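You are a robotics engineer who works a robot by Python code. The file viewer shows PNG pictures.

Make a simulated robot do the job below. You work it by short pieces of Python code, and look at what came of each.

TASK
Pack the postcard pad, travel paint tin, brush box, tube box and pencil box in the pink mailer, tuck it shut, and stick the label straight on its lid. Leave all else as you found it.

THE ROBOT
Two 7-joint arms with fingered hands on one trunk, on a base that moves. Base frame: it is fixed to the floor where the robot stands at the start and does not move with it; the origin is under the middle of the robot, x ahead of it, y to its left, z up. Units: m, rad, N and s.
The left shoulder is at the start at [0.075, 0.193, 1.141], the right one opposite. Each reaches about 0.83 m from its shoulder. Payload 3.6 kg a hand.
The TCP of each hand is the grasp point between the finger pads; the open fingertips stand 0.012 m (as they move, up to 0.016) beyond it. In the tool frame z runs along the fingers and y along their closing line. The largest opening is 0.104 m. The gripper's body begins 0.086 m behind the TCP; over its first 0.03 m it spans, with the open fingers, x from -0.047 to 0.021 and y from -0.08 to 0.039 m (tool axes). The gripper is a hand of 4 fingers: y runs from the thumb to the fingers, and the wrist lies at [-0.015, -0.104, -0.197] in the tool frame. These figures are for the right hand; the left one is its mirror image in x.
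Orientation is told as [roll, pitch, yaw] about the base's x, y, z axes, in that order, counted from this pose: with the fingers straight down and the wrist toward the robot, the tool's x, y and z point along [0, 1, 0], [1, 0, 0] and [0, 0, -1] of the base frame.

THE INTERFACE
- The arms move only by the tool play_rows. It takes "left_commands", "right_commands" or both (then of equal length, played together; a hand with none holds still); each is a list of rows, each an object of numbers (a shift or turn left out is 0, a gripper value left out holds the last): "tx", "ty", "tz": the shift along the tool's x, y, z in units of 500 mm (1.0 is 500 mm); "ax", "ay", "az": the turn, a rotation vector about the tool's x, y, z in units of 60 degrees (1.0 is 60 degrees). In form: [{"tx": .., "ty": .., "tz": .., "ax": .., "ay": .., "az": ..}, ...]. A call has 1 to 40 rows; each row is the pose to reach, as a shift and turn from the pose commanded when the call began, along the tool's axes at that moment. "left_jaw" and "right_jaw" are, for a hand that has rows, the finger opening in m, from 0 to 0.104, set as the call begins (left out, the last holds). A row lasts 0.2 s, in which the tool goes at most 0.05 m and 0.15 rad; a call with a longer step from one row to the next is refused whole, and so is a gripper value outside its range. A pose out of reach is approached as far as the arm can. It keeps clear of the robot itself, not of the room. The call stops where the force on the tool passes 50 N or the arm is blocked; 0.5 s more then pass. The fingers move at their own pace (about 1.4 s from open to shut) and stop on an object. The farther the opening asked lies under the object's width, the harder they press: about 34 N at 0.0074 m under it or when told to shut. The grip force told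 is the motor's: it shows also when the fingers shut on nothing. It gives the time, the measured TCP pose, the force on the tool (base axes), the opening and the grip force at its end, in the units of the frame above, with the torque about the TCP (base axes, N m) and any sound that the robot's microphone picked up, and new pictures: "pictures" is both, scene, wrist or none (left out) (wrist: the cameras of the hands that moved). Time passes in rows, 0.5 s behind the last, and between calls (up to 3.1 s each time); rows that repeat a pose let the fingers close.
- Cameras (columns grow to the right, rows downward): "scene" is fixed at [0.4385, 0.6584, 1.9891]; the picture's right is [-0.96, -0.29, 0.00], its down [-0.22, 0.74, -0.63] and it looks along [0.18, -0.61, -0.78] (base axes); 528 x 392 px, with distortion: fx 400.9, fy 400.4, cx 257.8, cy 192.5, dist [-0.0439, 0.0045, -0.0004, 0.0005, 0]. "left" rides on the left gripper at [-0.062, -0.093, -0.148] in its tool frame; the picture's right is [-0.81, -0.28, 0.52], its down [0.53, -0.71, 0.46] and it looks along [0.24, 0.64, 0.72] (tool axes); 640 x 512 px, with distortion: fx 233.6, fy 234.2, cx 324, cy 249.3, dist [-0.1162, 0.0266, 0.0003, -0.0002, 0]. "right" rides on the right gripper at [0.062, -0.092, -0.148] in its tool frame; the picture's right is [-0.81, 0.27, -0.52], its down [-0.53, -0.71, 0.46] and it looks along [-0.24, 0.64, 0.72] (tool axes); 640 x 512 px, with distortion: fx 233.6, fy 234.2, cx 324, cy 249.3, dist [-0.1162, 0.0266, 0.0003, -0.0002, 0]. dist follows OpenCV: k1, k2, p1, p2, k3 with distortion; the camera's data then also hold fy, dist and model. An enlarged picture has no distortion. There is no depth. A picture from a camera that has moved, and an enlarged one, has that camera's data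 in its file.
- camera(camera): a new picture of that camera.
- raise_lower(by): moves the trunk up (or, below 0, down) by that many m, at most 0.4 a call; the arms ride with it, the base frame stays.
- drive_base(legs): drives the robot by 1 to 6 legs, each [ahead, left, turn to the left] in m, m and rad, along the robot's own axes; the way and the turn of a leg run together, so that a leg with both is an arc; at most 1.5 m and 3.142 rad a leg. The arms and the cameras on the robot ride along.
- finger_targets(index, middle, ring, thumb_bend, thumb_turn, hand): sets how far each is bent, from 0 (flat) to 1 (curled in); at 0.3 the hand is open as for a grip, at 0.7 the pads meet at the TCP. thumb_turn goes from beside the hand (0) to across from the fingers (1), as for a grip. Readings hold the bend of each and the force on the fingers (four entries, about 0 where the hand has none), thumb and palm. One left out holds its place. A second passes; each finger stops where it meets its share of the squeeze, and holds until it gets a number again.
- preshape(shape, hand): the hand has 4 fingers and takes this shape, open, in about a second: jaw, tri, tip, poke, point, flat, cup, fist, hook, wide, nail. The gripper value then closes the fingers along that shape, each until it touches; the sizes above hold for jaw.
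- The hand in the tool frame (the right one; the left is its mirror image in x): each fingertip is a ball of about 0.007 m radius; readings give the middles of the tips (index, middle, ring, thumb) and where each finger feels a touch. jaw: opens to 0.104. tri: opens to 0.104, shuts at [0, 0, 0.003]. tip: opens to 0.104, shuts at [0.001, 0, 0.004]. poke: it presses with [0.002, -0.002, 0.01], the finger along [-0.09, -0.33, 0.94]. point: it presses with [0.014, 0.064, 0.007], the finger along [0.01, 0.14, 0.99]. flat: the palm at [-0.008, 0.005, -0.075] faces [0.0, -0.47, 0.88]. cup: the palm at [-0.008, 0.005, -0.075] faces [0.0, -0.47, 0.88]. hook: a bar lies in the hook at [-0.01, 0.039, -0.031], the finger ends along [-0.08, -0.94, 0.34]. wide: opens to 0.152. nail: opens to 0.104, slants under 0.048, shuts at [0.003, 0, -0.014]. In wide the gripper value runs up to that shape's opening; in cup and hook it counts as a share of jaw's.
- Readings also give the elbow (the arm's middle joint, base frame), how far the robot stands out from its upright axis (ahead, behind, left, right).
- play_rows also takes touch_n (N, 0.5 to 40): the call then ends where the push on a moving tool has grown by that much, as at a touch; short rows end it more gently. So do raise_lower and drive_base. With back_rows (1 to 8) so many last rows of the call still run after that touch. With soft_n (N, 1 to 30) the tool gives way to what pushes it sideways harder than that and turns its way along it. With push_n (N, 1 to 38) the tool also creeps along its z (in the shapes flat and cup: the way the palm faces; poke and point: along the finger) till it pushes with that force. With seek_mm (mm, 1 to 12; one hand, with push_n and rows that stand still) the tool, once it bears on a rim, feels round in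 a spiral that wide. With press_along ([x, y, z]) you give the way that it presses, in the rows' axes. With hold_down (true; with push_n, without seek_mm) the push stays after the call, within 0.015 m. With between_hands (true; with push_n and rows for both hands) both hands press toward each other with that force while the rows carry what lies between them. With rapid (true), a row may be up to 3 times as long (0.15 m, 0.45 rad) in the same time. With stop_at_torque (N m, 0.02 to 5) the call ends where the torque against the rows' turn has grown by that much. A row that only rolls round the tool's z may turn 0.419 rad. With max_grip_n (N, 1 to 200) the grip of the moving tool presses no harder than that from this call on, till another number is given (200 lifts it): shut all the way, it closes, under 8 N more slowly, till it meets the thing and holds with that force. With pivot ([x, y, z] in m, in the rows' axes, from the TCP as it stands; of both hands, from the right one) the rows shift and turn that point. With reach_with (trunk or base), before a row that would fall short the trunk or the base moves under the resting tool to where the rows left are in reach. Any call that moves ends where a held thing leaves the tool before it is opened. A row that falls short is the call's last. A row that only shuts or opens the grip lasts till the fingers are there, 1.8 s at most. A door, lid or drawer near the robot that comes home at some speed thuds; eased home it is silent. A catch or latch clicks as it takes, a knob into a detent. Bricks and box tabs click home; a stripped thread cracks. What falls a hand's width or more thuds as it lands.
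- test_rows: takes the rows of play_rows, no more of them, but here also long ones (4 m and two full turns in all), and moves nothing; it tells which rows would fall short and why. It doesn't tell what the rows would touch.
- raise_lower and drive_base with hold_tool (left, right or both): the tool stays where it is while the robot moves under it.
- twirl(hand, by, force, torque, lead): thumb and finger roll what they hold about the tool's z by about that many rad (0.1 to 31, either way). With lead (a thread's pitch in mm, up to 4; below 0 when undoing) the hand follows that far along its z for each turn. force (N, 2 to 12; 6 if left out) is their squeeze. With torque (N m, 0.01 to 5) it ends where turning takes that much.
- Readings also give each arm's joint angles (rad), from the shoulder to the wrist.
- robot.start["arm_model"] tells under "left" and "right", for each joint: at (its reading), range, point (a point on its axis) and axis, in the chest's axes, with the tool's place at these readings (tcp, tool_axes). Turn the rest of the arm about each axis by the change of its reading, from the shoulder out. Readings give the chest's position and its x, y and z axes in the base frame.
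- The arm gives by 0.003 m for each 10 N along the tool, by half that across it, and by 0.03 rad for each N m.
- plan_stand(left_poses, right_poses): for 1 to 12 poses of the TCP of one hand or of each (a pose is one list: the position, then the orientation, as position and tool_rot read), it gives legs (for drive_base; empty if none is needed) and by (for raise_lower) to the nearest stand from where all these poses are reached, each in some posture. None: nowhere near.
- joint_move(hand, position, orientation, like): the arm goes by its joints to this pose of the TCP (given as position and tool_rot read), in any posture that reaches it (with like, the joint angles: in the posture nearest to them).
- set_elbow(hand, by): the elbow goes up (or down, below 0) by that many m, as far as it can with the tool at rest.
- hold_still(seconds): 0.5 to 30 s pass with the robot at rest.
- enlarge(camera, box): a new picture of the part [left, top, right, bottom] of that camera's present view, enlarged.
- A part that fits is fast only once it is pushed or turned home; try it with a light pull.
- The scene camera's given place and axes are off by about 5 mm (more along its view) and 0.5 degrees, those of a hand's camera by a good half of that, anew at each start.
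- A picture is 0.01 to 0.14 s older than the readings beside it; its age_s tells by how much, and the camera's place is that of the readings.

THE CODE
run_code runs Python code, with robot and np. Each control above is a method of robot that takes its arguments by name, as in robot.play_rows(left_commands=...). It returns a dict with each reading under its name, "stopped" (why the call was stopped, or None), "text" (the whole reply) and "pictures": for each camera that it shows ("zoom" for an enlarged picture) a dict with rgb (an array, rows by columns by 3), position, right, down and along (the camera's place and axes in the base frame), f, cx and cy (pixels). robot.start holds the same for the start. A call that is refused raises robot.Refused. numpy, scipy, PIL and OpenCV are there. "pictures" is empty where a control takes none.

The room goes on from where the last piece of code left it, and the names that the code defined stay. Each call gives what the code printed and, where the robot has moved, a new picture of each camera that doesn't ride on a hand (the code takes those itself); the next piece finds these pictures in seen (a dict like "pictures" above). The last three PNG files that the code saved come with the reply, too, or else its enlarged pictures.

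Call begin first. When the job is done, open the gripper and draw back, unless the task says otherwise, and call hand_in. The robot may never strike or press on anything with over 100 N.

Request:
begin()

```text
The code runs in /workdir/runs/start0.
clock: 0.0
left_position: [0.5244, 0.1962, 0.9582]
left_tool_rot: [0.001, -0.001, 0.001]
left_force: [-0.4, 0.2, 0.5]
left_moment: [0.01, 0.04, -0.05]
left_opening: 0.1037
left_finger_force: 0.1
left_shape: jaw
left_bend: [0.3, 0.3, 0.3, 0.3, 0.97]
left_finger forces: [0.0, 0.0, 0.0, 0.0, 0.1, 0.0]
left_fingertips: [[-0.0063, 0.0572, 0.003], [0.011, 0.059, 0.0038], [0.0278, 0.0597, -0.0005], [-0.0011, -0.0596, 0.0027]]
left_joint angles: [1.159, 0.363, -0.175, 2.115, 0.393, -2.005, 0.363]
left_elbow: [0.2725, 0.3006, 0.9221]
right_position: [0.4051, -0.2696, 0.9287]
right_tool_rot: [0.0, -0.001, 0.001]
right_force: [-0.1, 0.8, 0.2]
right_moment: [0.0, 0.0, -0.02]
right_opening: 0.1036
right_finger_force: 0.1
right_shape: jaw
right_bend: [0.3, 0.3, 0.3, 0.3, 0.97]
right_finger forces: [0.0, 0.0, 0.0, 0.0, 0.0, 0.0]
right_fingertips: [[0.0063, 0.0586, 0.0033], [-0.0118, 0.0583, 0.0035], [-0.0279, 0.0587, -0.0001], [0.0003, -0.0585, 0.0019]]
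right_joint angles: [0.681, 1.464, -0.18, 2.51, 0.951, -1.276, 1.014]
right_elbow: [0.11, -0.5032, 1.1072]
trunk travel left (down, up): [-0.374, 0.162]
robot x, y, heading: [0.001, -0.0036, -0.005]
stands out: [0.601, 0.266, 0.364, 0.571]
chest position: [0.0574, -0.0, 1.1509]
chest axes: [[0.8649, 0.0, -0.5019], [0.0, 1.0, 0.0], [0.5019, 0.0, 0.8649]]
at 0 s; pictures: scene
```

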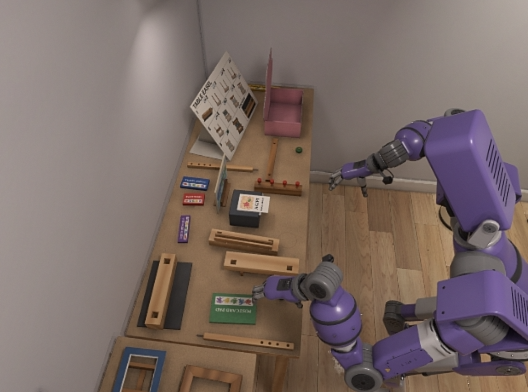

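```python
from PIL import Image
import cv2, json
print(robot.start.keys())
print(robot.start['arm_model'])
def save(p,name,scale=1):
    im=Image.fromarray(p['rgb'])
    if scale!=1: im=im.resize((int(im.width*scale),int(im.height*scale)),Image.LANCZOS)
    im.save(name)
r=robot.enlarge(camera='scene',box=[170,40,330,200]); save(r['pictures']['zoom'],'z1.png'); print(r['text'])
z1=r['pictures']['zoom']
print({k:v for k,v in z1.items() if k!='rgb'}, z1['rgb'].shape)
r=robot.enlarge(camera='scene',box=[160,150,320,270]); save(r['pictures']['zoom'],'z2.png');z2=r['pictures']['zoom']
r=robot.enlarge(camera='scene',box=[120,240,320,390]); save(r['pictures']['zoom'],'z3.png');z3=r['pictures']['zoom']
```

```text
dict_keys(['stopped', 'text', 'clock', 'left_position', 'left_tool_rot', 'left_force', 'left_moment', 'left_opening', 'left_finger_force', 'left_shape', 'left_bend', 'left_finger forces', 'left_fingertips', 'left_joint angles', 'left_elbow', 'right_position', 'right_tool_rot', 'right_force', 'right_moment', 'right_opening', 'right_finger_force', 'right_shape', 'right_bend', 'right_finger forces', 'right_fingertips', 'right_joint angles', 'right_elbow', 'trunk travel left (down, up)', 'robot x, y, heading', 'stands out', 'chest position', 'chest axes', 'pictures', 'arm_model'])
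{'left': {'at': [1.15925, 0.36268, -0.17436, 2.11447, 0.3927, -2.00486, 0.3632], 'range': [[-1.15192, 2.96706], [-0.40143, 2.56563], [-2.56563, 2.56563], [0.03491, 2.51327], [-2.86234, 2.86234], [-2.00713, 2.00713], [-3.00197, 3.00197]], 'point': [[0.02, 0.1246, 0.0], [0.02, 0.1926, 0.0], [0.1002, 0.2258, -0.035], [0.3005, 0.2985, -0.0911], [0.3233, 0.2752, -0.0001], [0.312, 0.2121, 0.1849], [0.3627, 0.2121, 0.1636]], 'axis': [[0.0, -1.0, 0.0], [0.4, 0.0, 0.9165], [-0.8569, -0.3547, 0.374], [0.2507, -0.9208, -0.2988], [0.0579, 0.3223, -0.9449], [-0.1382, -0.9347, -0.3274], [-0.9213, 0.0001, 0.3887]], 'slides': [False, False, False, False, False, False, False], 'tcp': [0.5013, 0.1971, 0.0667], 'tool_axes': [[0.0001, 1.0, 0.0], [0.8649, -0.0001, 0.5019], [0.5019, 0.0, -0.8649]]}, 'right': {'at': [0.68138, 1.46381, -0.17907, 2.50996, 0.9519, -1.27618, 1.01491], 'range': [[-1.15192, 2.96706], [-0.40143, 2.56563], [-2.56563, 2.56563], [0.03491, 2.51327], [-2.86234, 2.86234], [-2.00713, 2.00713], [-3.00197, 3.00197]], 'point': [[0.02, -0.1246, 0.0], [0.02, -0.1926, 0.0], [0.0263, -0.2857, -0.0078], [0.0665, -0.5023, -0.0118], [0.1309, -0.444, 0.0305], [0.2216, -0.2846, 0.0994], [0.2723, -0.2846, 0.078]], 'axis': [[0.0, -1.0, 0.0], [-0.7767, 0.0, -0.6299], [0.0672, -0.9943, -0.0829], [-0.478, -0.105, 0.8721], [0.4628, 0.8137, 0.3517], [0.3308, -0.5266, 0.7831], [0.9214, 0.0008, -0.3887]], 'slides': [False, False, False, False, False, False, False], 'tcp': [0.4109, -0.2695, -0.0188], 'tool_axes': [[-0.0013, 1.0, -0.0009], [0.8649, 0.0016, 0.5019], [0.5019, -0.0002, -0.8649]]}}
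2.43 times; it has an f, cx and cy of its own
{'position': array([0.4385, 0.6584, 1.9891]), 'right': array([-0.9578, -0.2874,  0.    ]), 'down': array([-0.2227,  0.7424, -0.6318]), 'along': array([ 0.1816, -0.6052, -0.7751]), 'f': 975.2, 'cx': 283.3, 'cy': 374.3, 'age_s': 0.093} (393, 528, 3)
at 0 s; pictures: z1.png, z2.png, z3.png
```

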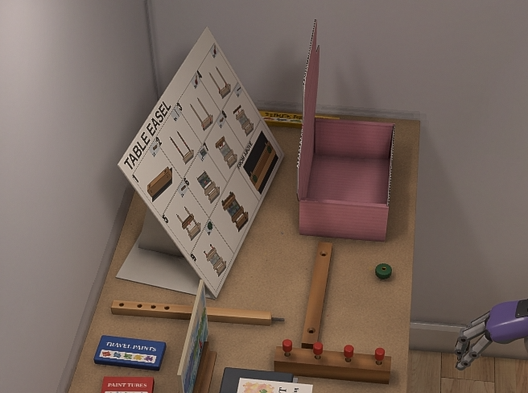

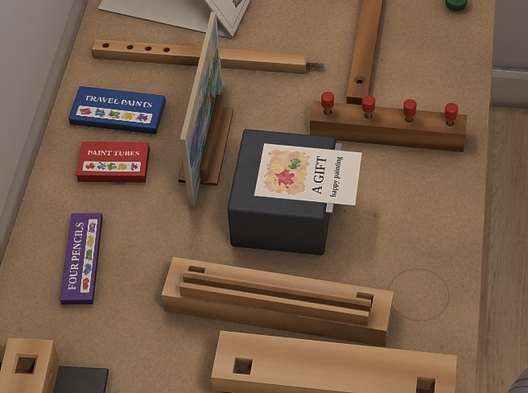

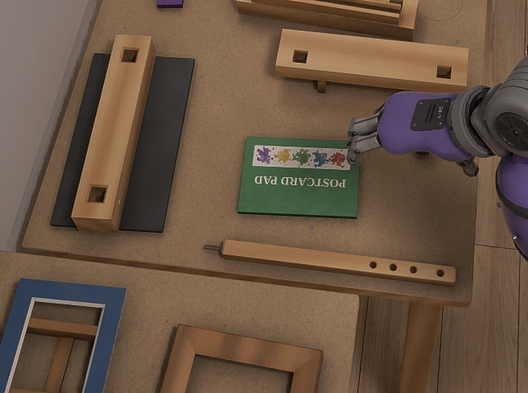

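```python
r=robot.camera(camera='left'); L0=r['pictures']['left']; save(L0,'a.png',1.5)
r=robot.camera(camera='right'); R0=r['pictures']['right']; save(R0,'b.png',1.5)
print({k:v for k,v in R0.items() if k!='rgb'})
r=robot.enlarge(camera='scene',box=[235,45,325,145]); save(r['pictures']['zoom'],'c.png',2);z4=r['pictures']['zoom']
print(seen.keys() if 'seen' in globals() else None)
print({k:v for k,v in robot.start['pictures']['scene'].items() if k!='rgb'})
```

```text
{'position': array([ 0.311 , -0.2077,  1.0754]), 'right': array([ 0.2763, -0.8098,  0.5177]), 'down': array([-0.713 , -0.5338, -0.4546]), 'along': array([ 0.6445, -0.2434, -0.7248]), 'f': 233.6, 'cx': 324.0, 'cy': 249.3, 'fy': 234.2, 'dist': array([-0.1162,  0.0266,  0.0003, -0.0002,  0.    ]), 'model': 'radial', 'age_s': 0.026}
dict_keys(['scene'])
{'position': array([0.4385, 0.6584, 1.9891]), 'right': array([-0.9578, -0.2874,  0.    ]), 'down': array([-0.2227,  0.7424, -0.6318]), 'along': array([ 0.1816, -0.6052, -0.7751]), 'f': 400.9, 'cx': 257.8, 'cy': 192.5, 'fy': 400.4, 'dist': array([-0.0439,  0.0045, -0.0004,  0.0005,  0.    ]), 'model': 'radial', 'age_s': 0.093}
at 0 s; pictures: a.png, b.png, c.png
```

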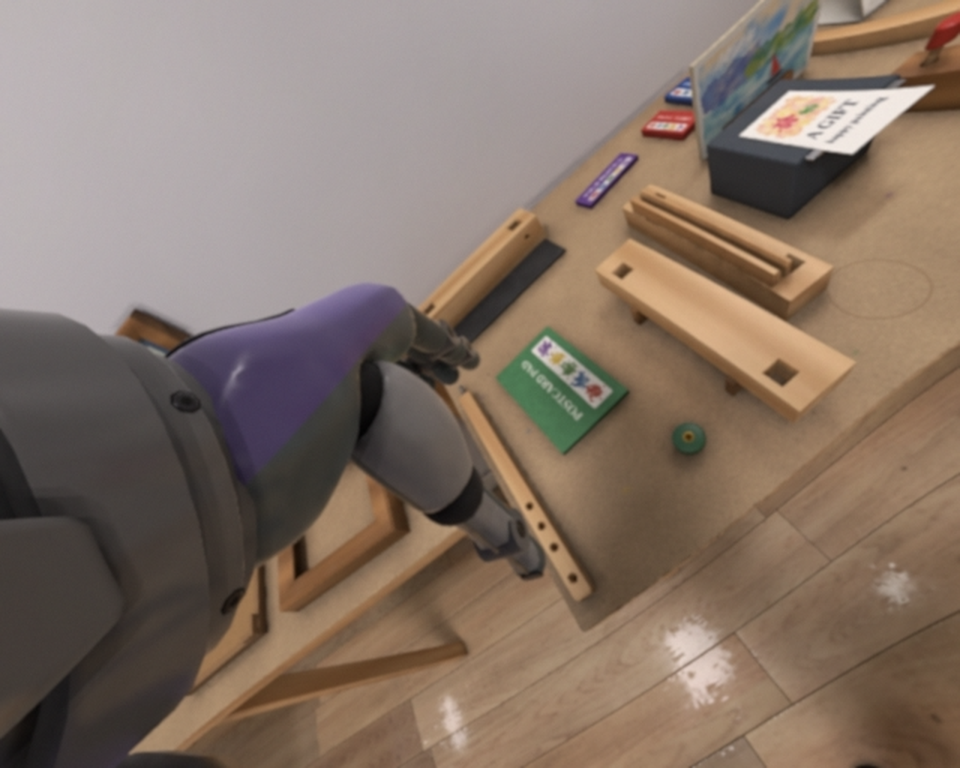

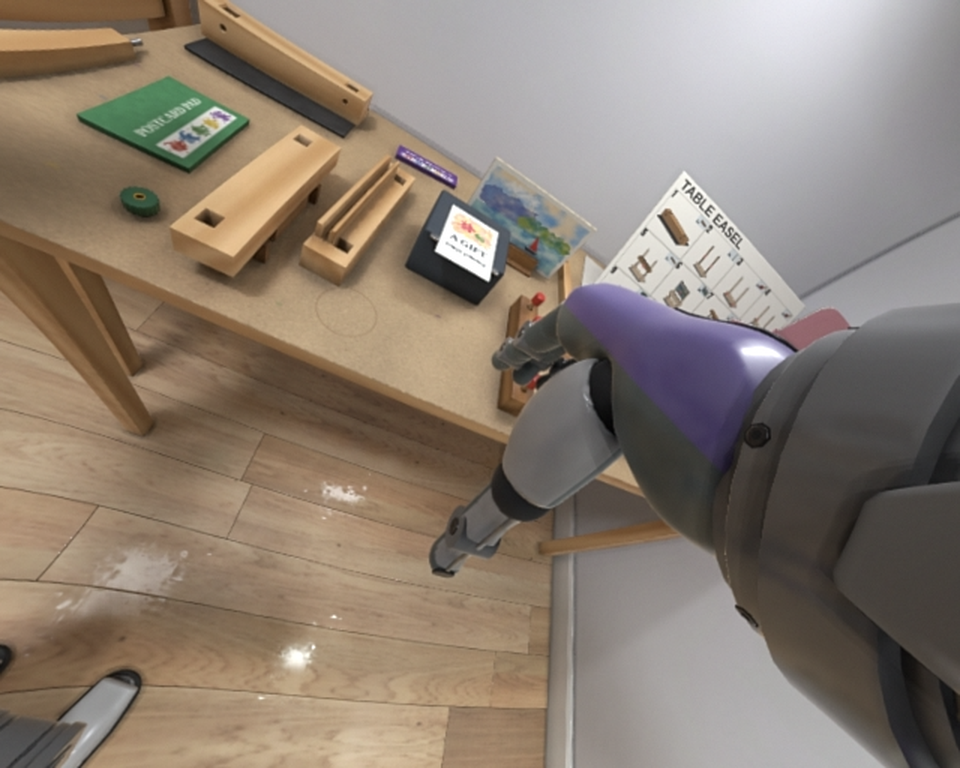

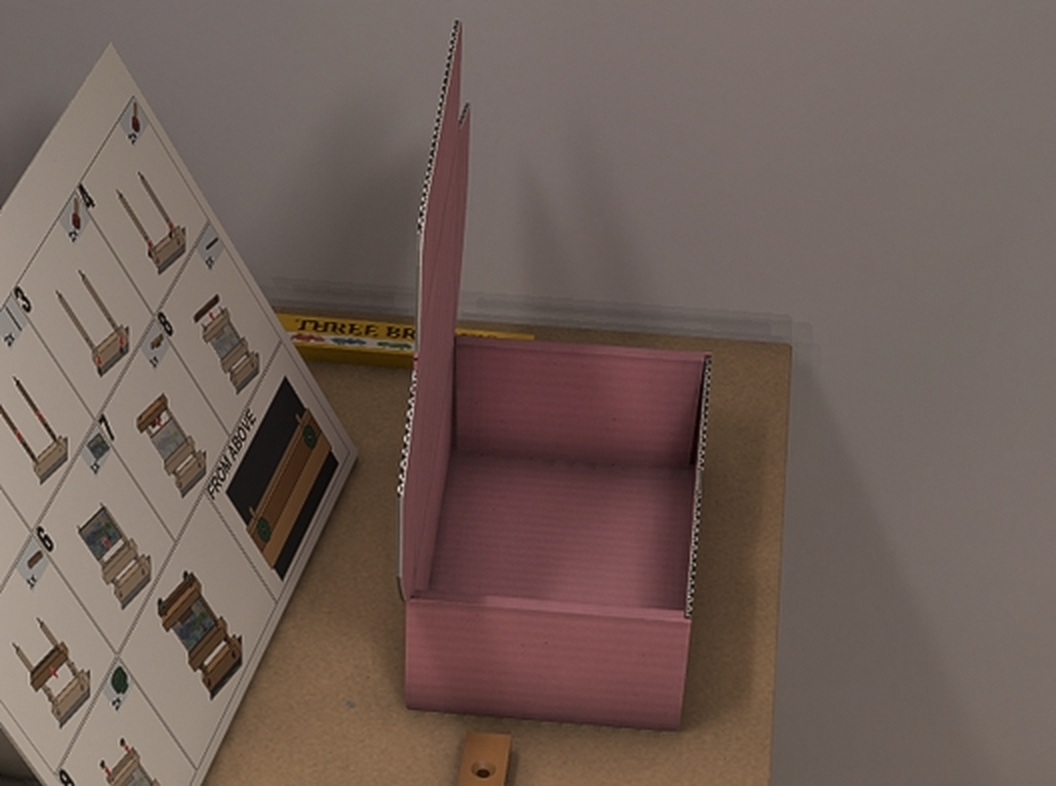

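```python
from scipy.spatial.transform import Rotation as Rot
from scipy.optimize import least_squares
np.set_printoptions(precision=4,suppress=True,linewidth=150)
def Kd(p):
    K=np.array([[p['f'],0,p['cx']],[0,p.get('fy',p['f']),p['cy']],[0,0,1.]])
    return K,np.array(p.get('dist',np.zeros(5)),float)
def Rc(p):
    M=np.array([p['right'],p['down'],p['along']],float).T
    u,s,vt=np.linalg.svd(M); return u@vt
def ray(p,uv):
    K,d=Kd(p)
    xy=cv2.undistortPointsIter(np.array([[uv]],float),K,d,None,None,(cv2.TERM_CRITERIA_COUNT|cv2.TERM_CRITERIA_EPS,100,1e-9))[0,0]
    v=Rc(p)@np.array([xy[0],xy[1],1.]); return np.array(p['position'],float),v/np.linalg.norm(v)
def onz(p,uv,z):
    o,v=ray(p,uv); return o+v*(z-o[2])/v[2]
def onplane(p,uv,pt,n):
    o,v=ray(p,uv); n=np.array(n,float); return o+v*((np.array(pt)-o)@n)/(v@n)
def proj(p,P):
    P=np.atleast_2d(np.array(P,float)); K,d=Kd(p)
    c=(P-p['position'])@Rc(p)
    x=c[:,0]/c[:,2];y=c[:,1]/c[:,2];r2=x*x+y*y
    k=1+d[0]*r2+d[1]*r2*r2+d[4]*r2**3
    xd=x*k+2*d[2]*x*y+d[3]*(r2+2*x*x); yd=y*k+d[2]*(r2+2*y*y)+2*d[3]*x*y
    uv=np.stack([K[0,0]*xd+K[0,2],K[1,1]*yd+K[1,2]],1)
    uv[c[:,2]<=0.01]=-1e4
    return uv
def tri(*obs):
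    A=np.zeros((3,3));b=np.zeros(3);rs=[]
    for p,uv in obs:
        o,v=ray(p,uv);M=np.eye(3)-np.outer(v,v);A+=M;b+=M@o;rs.append((o,M))
    X=np.linalg.solve(A,b)
    return X,[round(float(np.linalg.norm(M@(X-o))),4) for o,M in rs]
def ortho(p,z,xr,yr,res=0.001,grid=0.05,name=None):
    # picture: up = +x, left = +y
    xs=np.arange(xr[1],xr[0],-res); ys=np.arange(yr[1],yr[0],-res)
    X,Y=np.meshgrid(xs,ys,indexing='ij')
    uv=proj(p,np.stack([X.ravel(),Y.ravel(),np.full(X.size,z)],1)).astype(np.float32)
    im=cv2.remap(np.ascontiguousarray(p['rgb']),uv[:,0].reshape(X.shape),uv[:,1].reshape(X.shape),cv2.INTER_CUBIC)
    if grid:
        ov=im.copy()
        for gx in np.arange(np.ceil(xr[0]/grid)*grid,xr[1],grid):
            r_=int(round((xr[1]-gx)/res)); cv2.line(ov,(0,r_),(im.shape[1],r_),(0,255,255),1); cv2.putText(im,'%.2f'%gx,(2,r_-2),0,0.4,(255,255,0),1);cv2.putText(ov,'%.2f'%gx,(2,r_-2),0,0.4,(255,255,0),1)
        for gy in np.arange(np.ceil(yr[0]/grid)*grid,yr[1],grid):
            c_=int(round((yr[1]-gy)/res)); cv2.line(ov,(c_,0),(c_,im.shape[0]),(0,255,255),1); cv2.putText(im,'%.2f'%gy,(c_+2,12),0,0.4,(255,255,0),1);cv2.putText(ov,'%.2f'%gy,(c_+2,12),0,0.4,(255,255,0),1)
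        im=cv2.addWeighted(im,0.7,ov,0.3,0)
    if name: Image.fromarray(im).save(name)
    return im
S0=robot.start['pictures']['scene']
h=lambda a:(a[0]/1.5-0.17,a[1]/1.5-0.17)
# pad corners
print(tri((z3,(246,137)),(L0,h((549,326))),(R0,h((249,119)))))
print(tri((z3,(238,211)),(L0,h((498,377))),(R0,h((170,76)))))
print(tri((z3,(358,215)),(L0,h((564,450))),(R0,h((79,116)))))
print(tri((L0,h((628,391))),(R0,h((190,166)))))
print('table corner',tri((z3,(471,303)),(L0,h((583,628)))))
print('ring',tri((z2,(420,293)),(L0,h((881,289))),(R0,h((346,312)))))
print('label',tri((z2,(361,152)),(L0,h((934,86))),(R0,h((489,281)))))
print('label',tri((z2,(356,206)),(L0,h((852,154))),(R0,h((435,252)))))
print('label',tri((z2,(263,144)),(L0,h((787,91))),(R0,h((499,233)))))
print('label',tri((z2,(254,197)),(L0,h((740,135))),(R0,h((452,205)))))
```

```text
(array([0.7538, 0.1452, 0.7489]), [0.0044, 0.0037, 0.0029])
(array([0.729 , 0.2391, 0.7488]), [0.0051, 0.0026, 0.0036])
(array([0.588 , 0.2015, 0.7487]), [0.0072, 0.0053, 0.003])
(array([0.6194, 0.1101, 0.745 ]), [0.0013, 0.0013])
table corner (array([0.4298, 0.2606, 0.7325]), [0.0056, 0.0056])
ring (array([ 0.5666, -0.134 ,  0.744 ]), [0.0059, 0.0052, 0.0021])
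label (array([ 0.6707, -0.2504,  0.8195]), [0.0062, 0.0079, 0.0034])
label (array([ 0.6567, -0.1773,  0.8177]), [0.0072, 0.0083, 0.004])
label (array([ 0.7827, -0.2301,  0.8192]), [0.0065, 0.0094, 0.0052])
label (array([ 0.7672, -0.1558,  0.8188]), [0.0055, 0.0078, 0.0044])
at 0 s; pictures: none, as the robot has not moved
```

```python
ortho(S0,0.74,(0.35,1.2),(-1.1,0.4),0.0012,0.1,'a.png');
print(onz(z4,(407/2,708/2),0.74),onz(z4,(681/2,727/2),0.74),onz(z4,(455/2,452/2),0.743),onz(z4,(690/2,465/2),0.743),onz(z4,(790/2,345/2),0.74))
```

```text
[ 0.7986 -0.6494  0.74  ] [ 0.6413 -0.6797  0.74  ] [ 0.8342 -0.8821  0.743 ] [ 0.6891 -0.9122  0.743 ] [ 0.6544 -1.056   0.74  ]
at 0 s; pictures: a.png
```

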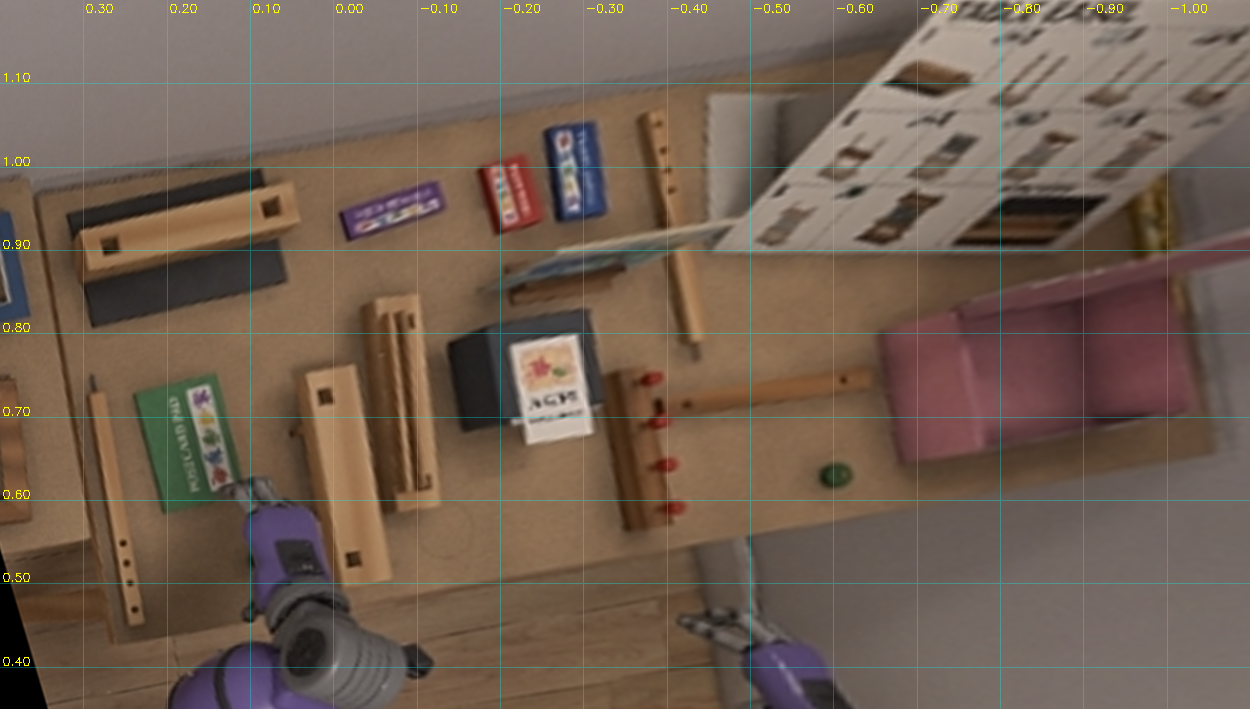

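```python
ortho(S0,0.1,(-0.5,0.8),(-1.4,0.6),0.002,0.1,'a.png');
r=robot.enlarge(camera='scene',box=[175,165,235,215]); save(r['pictures']['zoom'],'b.png',1.6);z5=r['pictures']['zoom']
r=robot.enlarge(camera='left',box=[440,10,640,170]); save(r['pictures']['zoom'],'c.png',1.5);z6=r['pictures']['zoom']
```

```text
at 0 s; pictures: a.png, b.png, c.png
```

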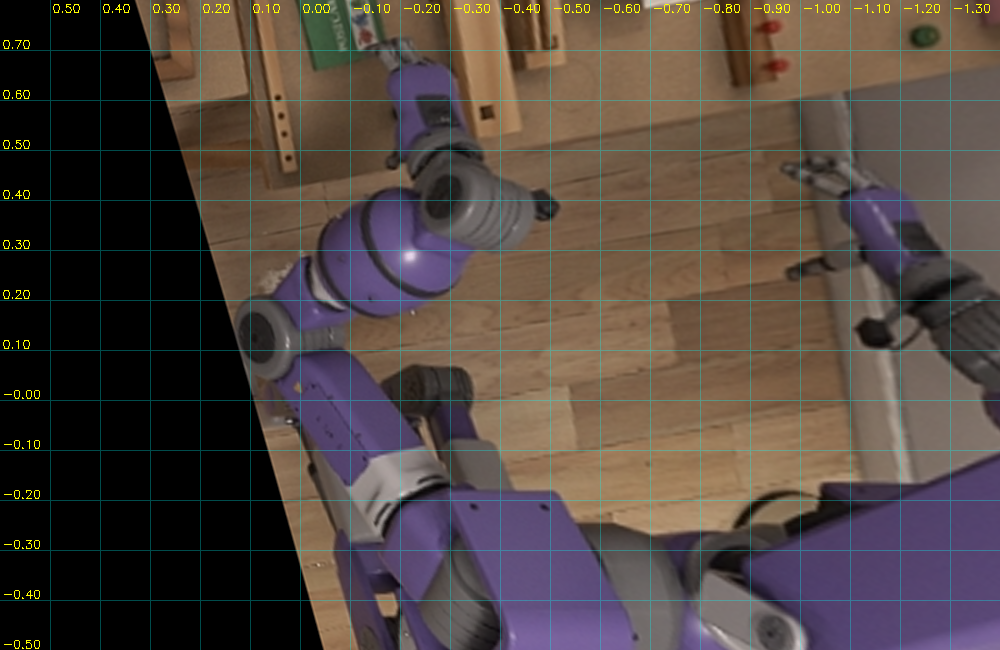

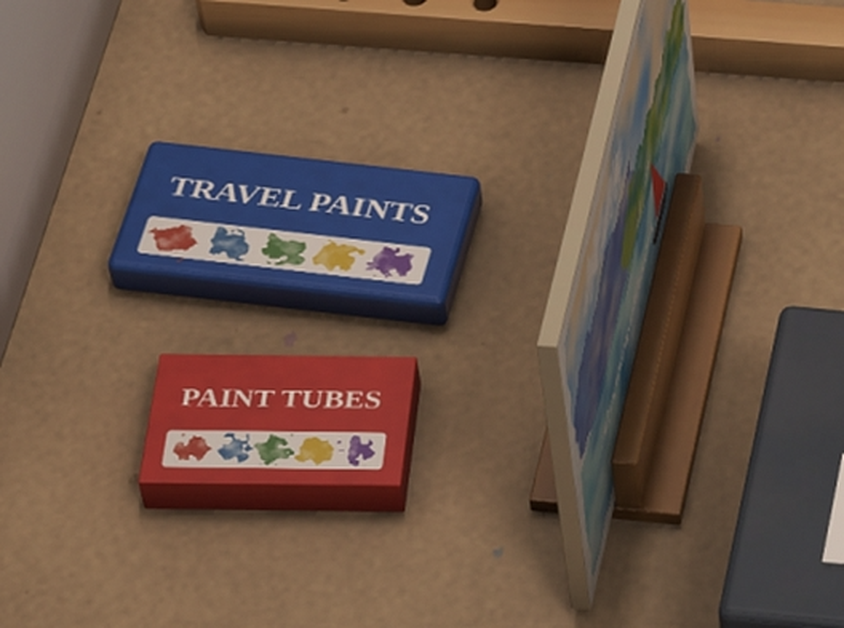

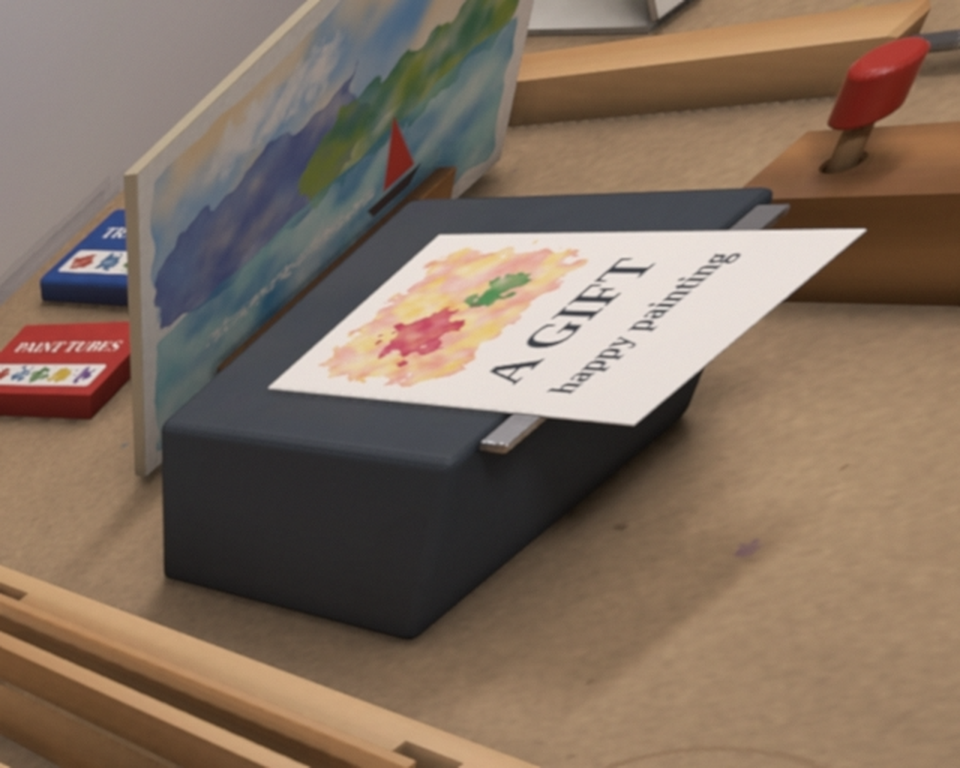

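```python
TH=np.radians(9.7)
RT=Rot.from_euler('z',TH).as_matrix()
def B(u,v=None,z=None):
    p=np.array(u,float) if v is None else np.array([u,v,z],float)
    return p@RT.T
def T(p): return np.array(p,float)@RT
R00=np.array([[0,1,0],[1,0,0],[0,0,-1.]]).T
def rpy2R(rpy): return Rot.from_euler('xyz',rpy).as_matrix()@R00
def R2rpy(R): return Rot.from_matrix(R@R00.T).as_euler('xyz')
def RX(a): return Rot.from_euler('x',a,degrees=True).as_matrix()
def RY(a): return Rot.from_euler('y',a,degrees=True).as_matrix()
def RZ(a): return Rot.from_euler('z',a,degrees=True).as_matrix()
def ori(yaw=0,pitch=0,roll=0):
    # table frame: yaw about z, then pitch about table v (neg = fingers point ahead), roll about table u
    return RT@RX(roll)@RY(pitch)@RZ(yaw)@R00
ST=dict(robot.start)
def upd(r):
    for k,v in r.items():
        if k not in('pictures','text'): ST[k]=v
    return r
def pose(hand): return np.array(ST[hand+'_position'],float),rpy2R(ST[hand+'_tool_rot'])
def orthoT(p,z,ur,vr,res=0.001,grid=0.05,name=None):
    q=dict(p); 
    for k in('position','right','down','along'): q[k]=T(p[k])
    return ortho(q,z,ur,vr,res,grid,name)
print(onz(R0,h((130,680)),0.1),onz(R0,h((130,680)),0.05),onz(R0,h((3,655)),0.1))
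def P6(p,R): return [float(x) for x in list(p)+list(R2rpy(R))]
for nm,hand,p,R in [('tin','left',B(.927,-.453,.75),ori(-90)),('tin','right',B(.927,-.453,.75),ori(90)),('tin30','left',B(.927,-.453,.75),ori(-90,-30)),('tin30','right',B(.927,-.453,.75),ori(90,-30)),('brush','left',B(.75,-1.1,.75),ori(-90)),('brush','right',B(.75,-1.1,.75),ori(-90)),('box','left',B(.6,-.9,.75),ori(-90)),('box','right',B(.6,-.9,.75),ori(0))]:
    r=robot.plan_stand(**{hand+'_poses':[P6(p,R)]}); print(nm,hand,r['text'])
orthoT(S0,0.74,(0.4,1.1),(-1.25,0.25),0.0012,0.1,'a.png');
```

```text
[ 0.0996 -0.1164  0.1   ] [ 0.0888 -0.1117  0.05  ] [0.1016 0.0584 0.1   ]
tin left legs: [[0.45, -0.225, 0.0]]
by: -0.1
tin right legs: [[0.525, -0.225, 0.0]]
by: 0.0
tin30 left legs: [[0.375, -0.225, 0.0]]
by: -0.1
tin30 right legs: [[0.375, -0.15, 0.0]]
by: -0.1
brush left legs: [[0.525, -0.75, 0.0]]
by: 0.0
brush right legs: [[0.45, -0.375, 0.0]]
by: -0.1
box left legs: [[0.45, -0.525, 0.0]]
by: 0.0
box right legs: [[0.3, -0.3, 0.0]]
by: 0.0
at 0 s; pictures: scene, a.png
```

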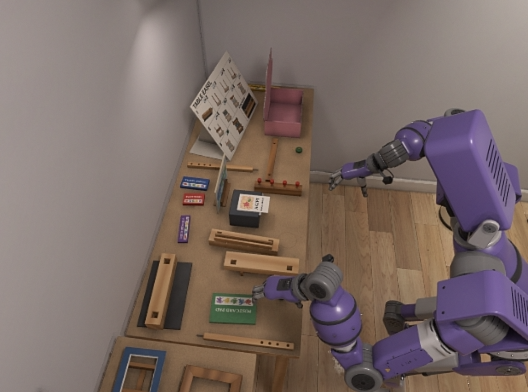

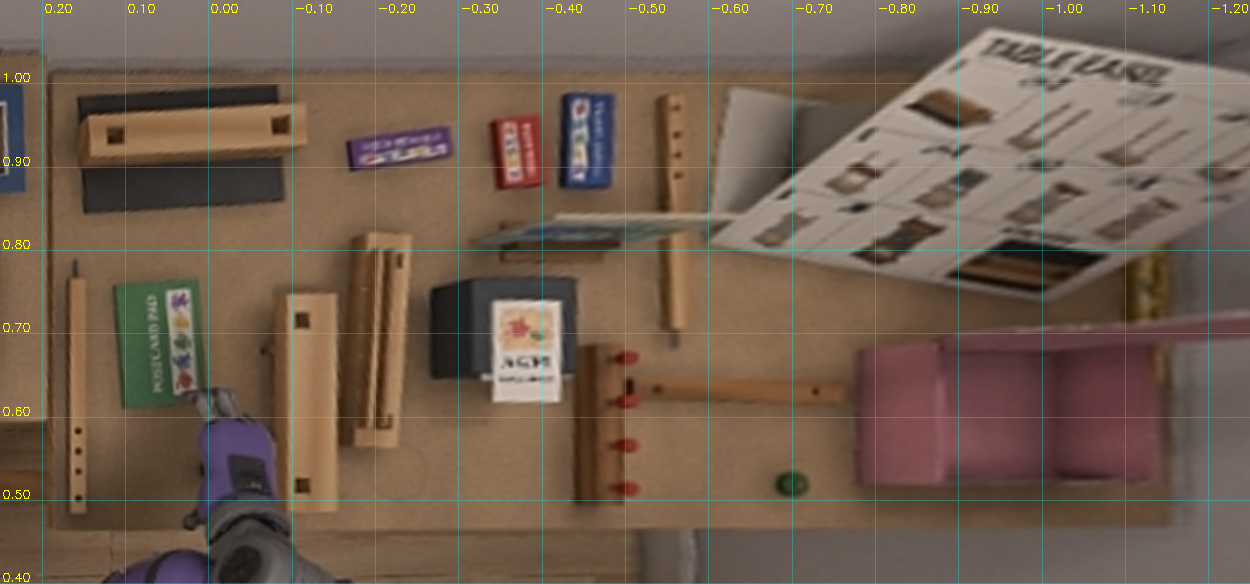

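```python
CMD={}
def brief(r,hands=('left','right')):
    s='t=%.1f stopped=%s'%(r['clock'],r['stopped'])
    for hd in hands:
        p,R=pose(hd)
        s+='\n %s T=%s rpyT=%s F_T=%s M=%s open=%.4f grip=%.1f elbowT=%s q=%s'%(hd,T(p),np.degrees(R2rpy(RT.T@R)).round(1),T(r[hd+'_force']).round(1),T(r[hd+'_moment']).round(2),r[hd+'_opening'],r[hd+'_finger_force'],T(r[hd+'_elbow']).round(3),np.round(r[hd+'_joint angles'],2))
    known=set(robot.start.keys())
    ex={k:v for k,v in r.items() if k not in known}
    if ex: s+='\n extra: %s'%ex
    extra=[l for l in r['text'].split('\n') if l.split(':')[0] not in known and l.split(':')[0] not in ex]
    if extra: s+='\n text: '+' | '.join(extra)
    print(s)
def mkrows(p0,R0_,way,step=0.03,astep=0.1):
    rows=[];pa,Ra=p0,R0_
    for pb,Rb in way:
        if Rb is None: Rb=Ra
        if pb is None: pb=pa
        rv=Rot.from_matrix(Ra.T@Rb).as_rotvec()
        n=max(1,int(np.ceil(max(np.linalg.norm(pb-pa)/step,np.linalg.norm(rv)/astep)-1e-6)))
        for i in range(1,n+1):
            s=i/n; p=pa+(pb-pa)*s; R=Ra@Rot.from_rotvec(rv*s).as_matrix()
            rows.append((p,R))
        pa,Ra=pb,Rb
    return rows
def enc(p0,R0_,rows):
    out=[]
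    for p,R in rows:
        t=R0_.T@(p-p0)/0.5; a=Rot.from_matrix(R0_.T@R).as_rotvec()/np.radians(60)
        out.append(dict(tx=float(t[0]),ty=float(t[1]),tz=float(t[2]),ax=float(a[0]),ay=float(a[1]),az=float(a[2])))
    return out
def cur(hand):
    p,R=pose(hand)
    if hand in CMD:
        pc,Rcm=CMD[hand]
        if np.linalg.norm(pc-p)<0.012 and Rot.from_matrix(Rcm.T@R).magnitude()<0.06: return pc,Rcm
    return p,R
def go(hand,way,step=0.03,astep=0.1,jaw=None,hold=0,quiet=False,**kw):
    if isinstance(way,tuple): way=[way]
    p0,R0_=cur(hand)
    rows=mkrows(p0,R0_,way,step,astep); rows+= [rows[-1]]*hold
    while rows:
        ch,rows=rows[:40],rows[40:]
        a={hand+'_commands':enc(p0,R0_,ch)}
        if jaw is not None: a[hand+'_jaw']=jaw; jaw=None
        r=upd(robot.play_rows(**a,**kw))
        p0,R0_=ch[-1]
        err=np.linalg.norm(pose(hand)[0]-p0)
        if r['stopped'] or 'push_n' in kw or 'soft_n' in kw or err>0.008:
            CMD.pop(hand,None)
            if r['stopped'] or err>0.008:
                if err>0.008: print('  off target by %.4f'%err)
                break
        else: CMD[hand]=(p0,R0_)
    if not quiet or r['stopped']: brief(r,(hand,))
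    return r
def test(hand,way,step=0.08,astep=0.3):
    if isinstance(way,tuple): way=[way]
    p0,R0_=cur(hand); rows=mkrows(p0,R0_,way,step,astep)
    r=robot.test_rows(**{hand+'_commands':enc(p0,R0_,rows[:40])}); print(len(rows),'rows:',r['text']); return r
def cam(c,name=None,scale=1.5):
    p=robot.camera(camera=c)['pictures'][c]
    if name: save(p,name,scale)
    return p
def zoom(c,box,name=None,scale=1.5):
    p=robot.enlarge(camera=c,box=[int(round(b)) for b in box])['pictures']['zoom']
    if name: save(p,name,scale)
    return p
def zoomat(c,P,half,name=None,scale=1.5):
    p=cam(c); uv=proj(p,P)[0]; H,W=p['rgb'].shape[:2]
    hx=half;hy=half*H/W
    return zoom(c,[max(0,uv[0]-hx),max(0,uv[1]-hy),min(W,uv[0]+hx),min(H,uv[1]+hy)],name,scale)
def base():
    x,y,hd=ST['robot x, y, heading']; print('base T',T([x,y,0])[:2],'headingT %.1f'%np.degrees(hd-TH),'stands out',ST['stands out'],'chestT',T(ST['chest position']),'tilt %.1f'%np.degrees(np.arcsin(ST['chest axes'][2][0])),'travel',ST['trunk travel left (down, up)'])
def drive(u,v,hdT=0,**kw):
    x,y,hd=ST['robot x, y, heading']; d=B(u,v,0)[:2]-np.array([x,y])
    c,s=np.cos(hd),np.sin(hd); loc=np.array([c*d[0]+s*d[1],-s*d[0]+c*d[1]])
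    turn=TH+np.radians(hdT)-hd
    legs=[]
    if np.linalg.norm(loc)>0.003: legs.append([float(loc[0]),float(loc[1]),0.])
    if abs(turn)>0.01: legs.append([0.,0.,float(turn)])
    r=upd(robot.drive_base(legs=legs,**kw)); CMD.clear(); brief(r); base(); return r
padL=zoomat('left',B(.69,.06,.745),60,'a.png')
padR=zoomat('right',B(.69,.06,.745),75,'b.png')
r=go('left',(np.array([0.40,0.2,1.02]),None))
r=go('right',(np.array([0.40,-0.2,1.05]),None))
base()
```

```text
off target by 0.0127
t=1.5 stopped=None
 left T=[0.4386 0.1294 1.013 ] rpyT=[ 0.1 -0.1 -9.6] F_T=[ 0.7 -0.   1. ] M=[-0.03 -0.01  0.  ] open=0.1037 grip=0.0 elbowT=[0.314 0.384 1.026] q=[ 1.36  0.9  -0.38  2.51  1.05 -2.01  1.02]
 extra: {'left hand out of reach, approached as far as the arm can': 'row 5 (row 5: joint 4, 6 at its end (1 is at the shoulder); short by 0.011 m and 0.0 rad)', "left joints allow a turn about the tool's z of": [4.189, -1.92]}
  off target by 0.1300
t=2.1 stopped=None
 right T=[ 0.3569 -0.3296  0.9375] rpyT=[-0.  -0.1 -9.6] F_T=[ 0.2 -0.5 -0.4] M=[-0.01 -0.01  0.02] open=0.1036 grip=0.1 elbowT=[ 0.032 -0.512  1.091] q=[ 0.76  1.4  -0.2   2.51  0.97 -1.36  0.99]
 extra: {'right hand out of reach, approached as far as the arm can': 'row 1 (row 1: joint 4 at its end (1 is at the shoulder); short by 0.02 m and 0.0 rad)', "right joints allow a turn about the tool's z of": [0.0, -4.014]}
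base T [ 0.0004 -0.0037] headingT -10.0 stands out [0.487, 0.266, 0.504, 0.57] chestT [ 0.0568 -0.0097  1.1509] tilt 30.1 travel [-0.374, 0.162]
at 2 s; pictures: scene, a.png, b.png
```

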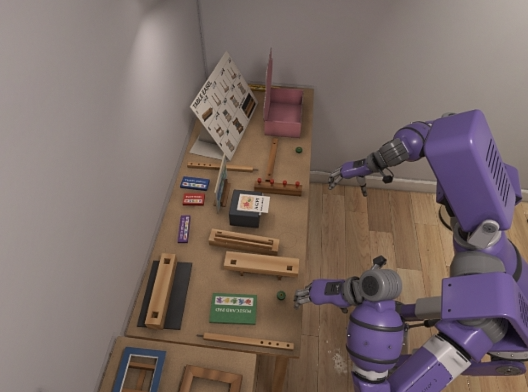

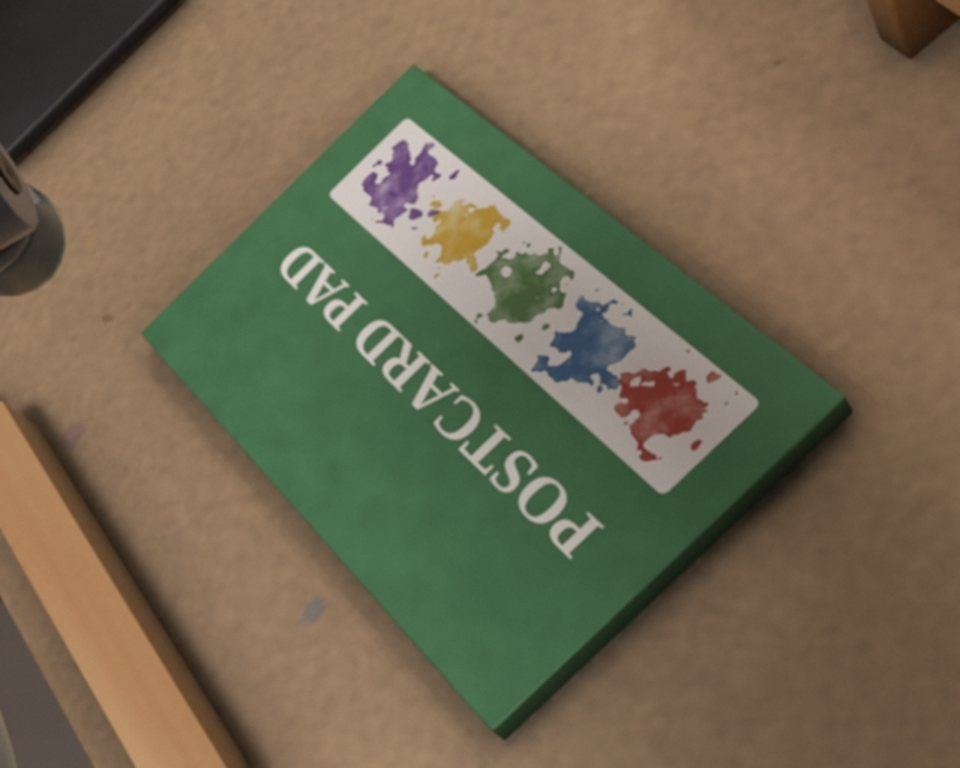

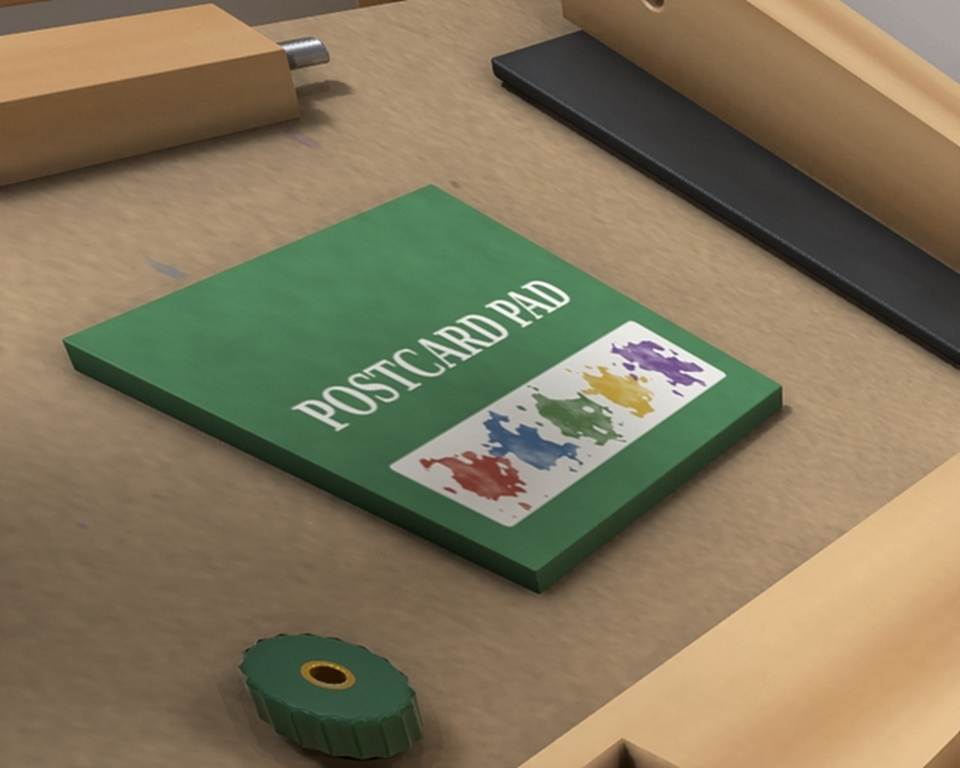

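```python
def H(a,s=1.5): return ((a[0]+0.5)/s-0.5,(a[1]+0.5)/s-0.5)
def triT(*o):
    X,e=tri(*o); return T(X),e
pc=[triT((padL,H(a)),(padR,H(b))) for a,b in [((414,65),(781,386)),((142,333),(432,184)),((497,731),(63,340)),((846,399),(537,571)),((504,740),(75,369)),((852,411),(540,594))]]
for x in pc: print(x)
print([np.linalg.norm(pc[i][0]-pc[(i+1)%4][0]) for i in range(4)])
AM=robot.start['arm_model']
def chest(): return np.array(ST['chest position'],float),np.array(ST['chest axes'],float).T
def fk(hand,q,ch=None):
    m=AM[hand]; R=np.eye(3);t=np.zeros(3);pts=[];axs=[]
    for i in range(7):
        a=np.array(m['axis'][i]);a=a/np.linalg.norm(a);p=np.array(m['point'][i])
        pts.append(R@p+t);axs.append(R@a)
        Ri=Rot.from_rotvec(a*(q[i]-m['at'][i])).as_matrix()
        t=R@(p-Ri@p)+t; R=R@Ri
    c,C=ch if ch is not None else chest()
    return c+C@(R@np.array(m['tcp'])+t),C@R@np.array(m['tool_axes']).T,np.array([c+C@p for p in pts]),np.array([C@a for a in axs])
for hd in('left','right'):
    p,R,pts,_=fk(hd,ST[hd+'_joint angles']); print(p,ST[hd+'_position'],R2rpy(R)); print(pts, ST[hd+'_elbow']); print((pts-p)@R)
```

```text
(array([0.7789, 0.0175, 0.742 ]), [0.001, 0.001])
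(array([0.7702, 0.1179, 0.742 ]), [0.0, 0.0])
(array([0.6185, 0.1029, 0.7447]), [0.0002, 0.0002])
(array([0.6286, 0.0037, 0.7435]), [0.0002, 0.0002])
(array([0.6195, 0.1038, 0.7366]), [0.0001, 0.0001])
(array([0.6288, 0.0038, 0.7362]), [0.0006, 0.0006])
[np.float64(0.10082486861186403), np.float64(0.15245856005328914), np.float64(0.09968949725416627), np.float64(0.15096539772275747)]
[0.41   0.2018 1.0135] [0.4105, 0.2015, 1.0134] [0.0001 0.0002 0.0008]
[[0.0749 0.1246 1.1409]
 [0.0749 0.1926 1.1409]
 [0.1182 0.2659 1.1019]
 [0.2436 0.43   1.0252]
 [0.2822 0.3672 1.0877]
 [0.3056 0.2167 1.2107]
 [0.3387 0.2167 1.1668]] [0.2448, 0.4314, 1.0258]
[[-0.0769 -0.3351 -0.1273]
 [-0.0089 -0.3351 -0.1273]
 [ 0.0643 -0.2917 -0.0883]
 [ 0.2284 -0.1662 -0.0117]
 [ 0.1655 -0.1276 -0.0742]
 [ 0.015  -0.1044 -0.1972]
 [ 0.015  -0.0712 -0.1534]]
[ 0.4052 -0.2653  0.9368] [0.4073, -0.2648, 0.9375] [-0.0004 -0.0004  0.001 ]
[[ 0.0749 -0.1246  1.1409]
 [ 0.0749 -0.1926  1.1409]
 [ 0.0786 -0.2849  1.1253]
 [ 0.1162 -0.4991  1.0905]
 [ 0.1917 -0.4401  1.1031]
 [ 0.3007 -0.2803  1.134 ]
 [ 0.3338 -0.2803  1.0901]] [0.1176, -0.4994, 1.0906]
[[ 0.1409 -0.33   -0.2042]
 [ 0.0729 -0.3301 -0.2042]
 [-0.0193 -0.3265 -0.1887]
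 [-0.2336 -0.2891 -0.1537]
 [-0.1747 -0.2136 -0.1663]
 [-0.015  -0.1044 -0.1972]
 [-0.015  -0.0713 -0.1533]]
at 2 s; pictures: none, as the robot has not moved
```

```python
r=upd(robot.drive_base(legs=[[0,0,float(TH+0.005)]])); base()
r=drive(0.05,-0.48)
R1=cam('right','a.png'); L1=cam('left','b.png')
```

```text
base T [0.002  0.0025] headingT 0.3 stands out [0.486, 0.266, 0.504, 0.57] chestT [ 0.0571 -0.001   1.1511] tilt 29.6 travel [-0.374, 0.162]
t=8.2 stopped=None
 left T=[ 0.4576 -0.2899  1.0139] rpyT=[0.  0.  0.5] F_T=[-0.2 -0.2 -0.3] M=[-0.   -0.02 -0.01] open=0.1037 grip=0.0 elbowT=[ 0.289 -0.064  1.024] q=[ 1.36  0.9  -0.38  2.51  1.05 -2.02  1.02]
 right T=[ 0.4565 -0.7553  0.9381] rpyT=[0.1 0.  0.4] F_T=[-0.7  0.3 -0.4] M=[-0.    0.03 -0.01] open=0.1036 grip=0.1 elbowT=[ 0.171 -0.992  1.089] q=[ 0.76  1.4  -0.2   2.51  0.97 -1.36  0.99]
base T [ 0.0491 -0.4928] headingT 0.3 stands out [0.486, 0.266, 0.504, 0.57] chestT [ 0.107  -0.4927  1.151 ] tilt 29.6 travel [-0.374, 0.162]
at 8 s; pictures: scene, a.png, b.png
```

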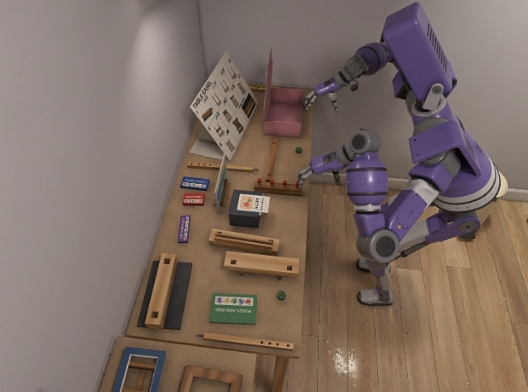

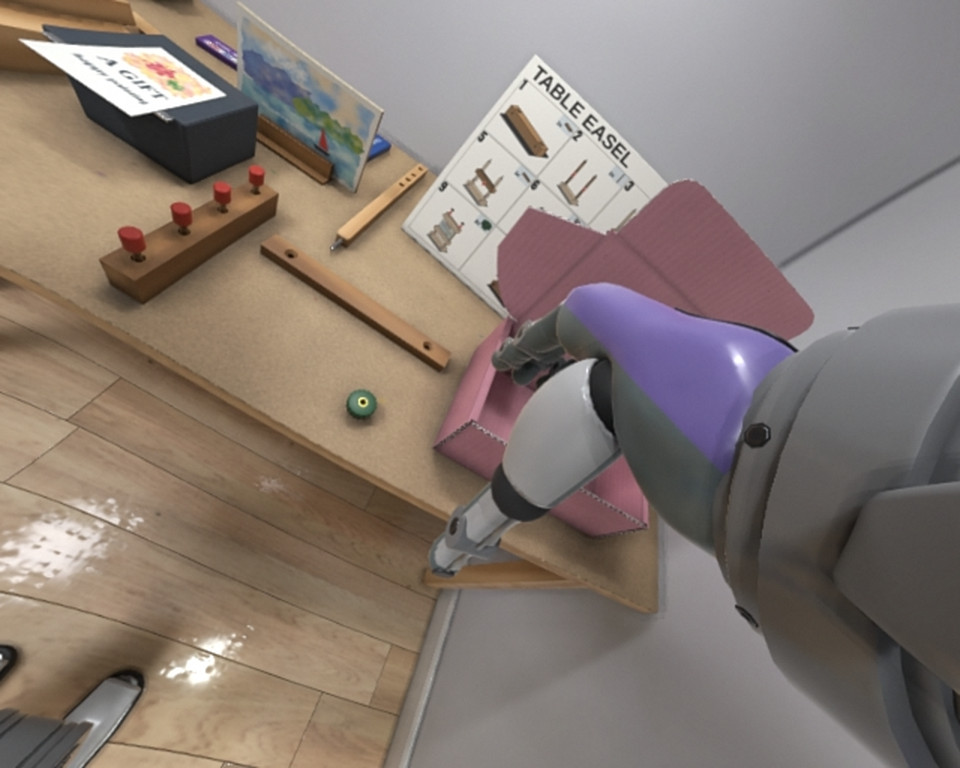

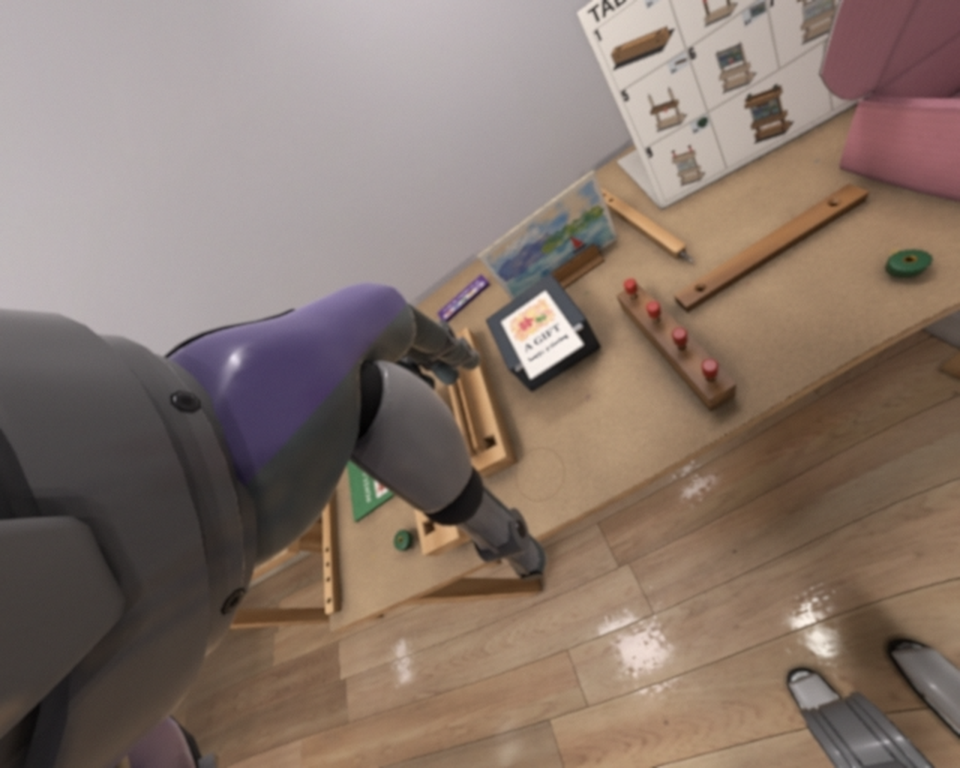

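```python
way=(B(0.45,-0.90,0.96),ori(-25,-10))
test('right',way)
r=go('right',way)
R2=cam('right','a.png')
base()
```

```text
2 rows: every row is in reach
right fingertips at the last pose, as now bent (base frame): [[0.652, -0.822, 0.965], [0.649, -0.838, 0.963], [0.644, -0.855, 0.966], [0.539, -0.796, 0.947]]
t=9.9 stopped=None
 right T=[ 0.4505 -0.902   0.9578] rpyT=[  4.4  -9.  -25.5] F_T=[-0.4  0.4 -0.8] M=[0.04 0.   0.  ] open=0.1039 grip=0.1 elbowT=[ 0.079 -0.969  1.271] q=[ 1.03  2.09 -0.82  2.42  0.74 -0.73  1.6 ]
 extra: {"right joints allow a turn about the tool's z of": [1.047, -6.283]}
base T [ 0.0491 -0.493 ] headingT 0.3 stands out [0.487, 0.266, 0.504, 0.547] chestT [ 0.1074 -0.4932  1.1509] tilt 29.6 travel [-0.374, 0.162]
at 10 s; pictures: scene, a.png
```

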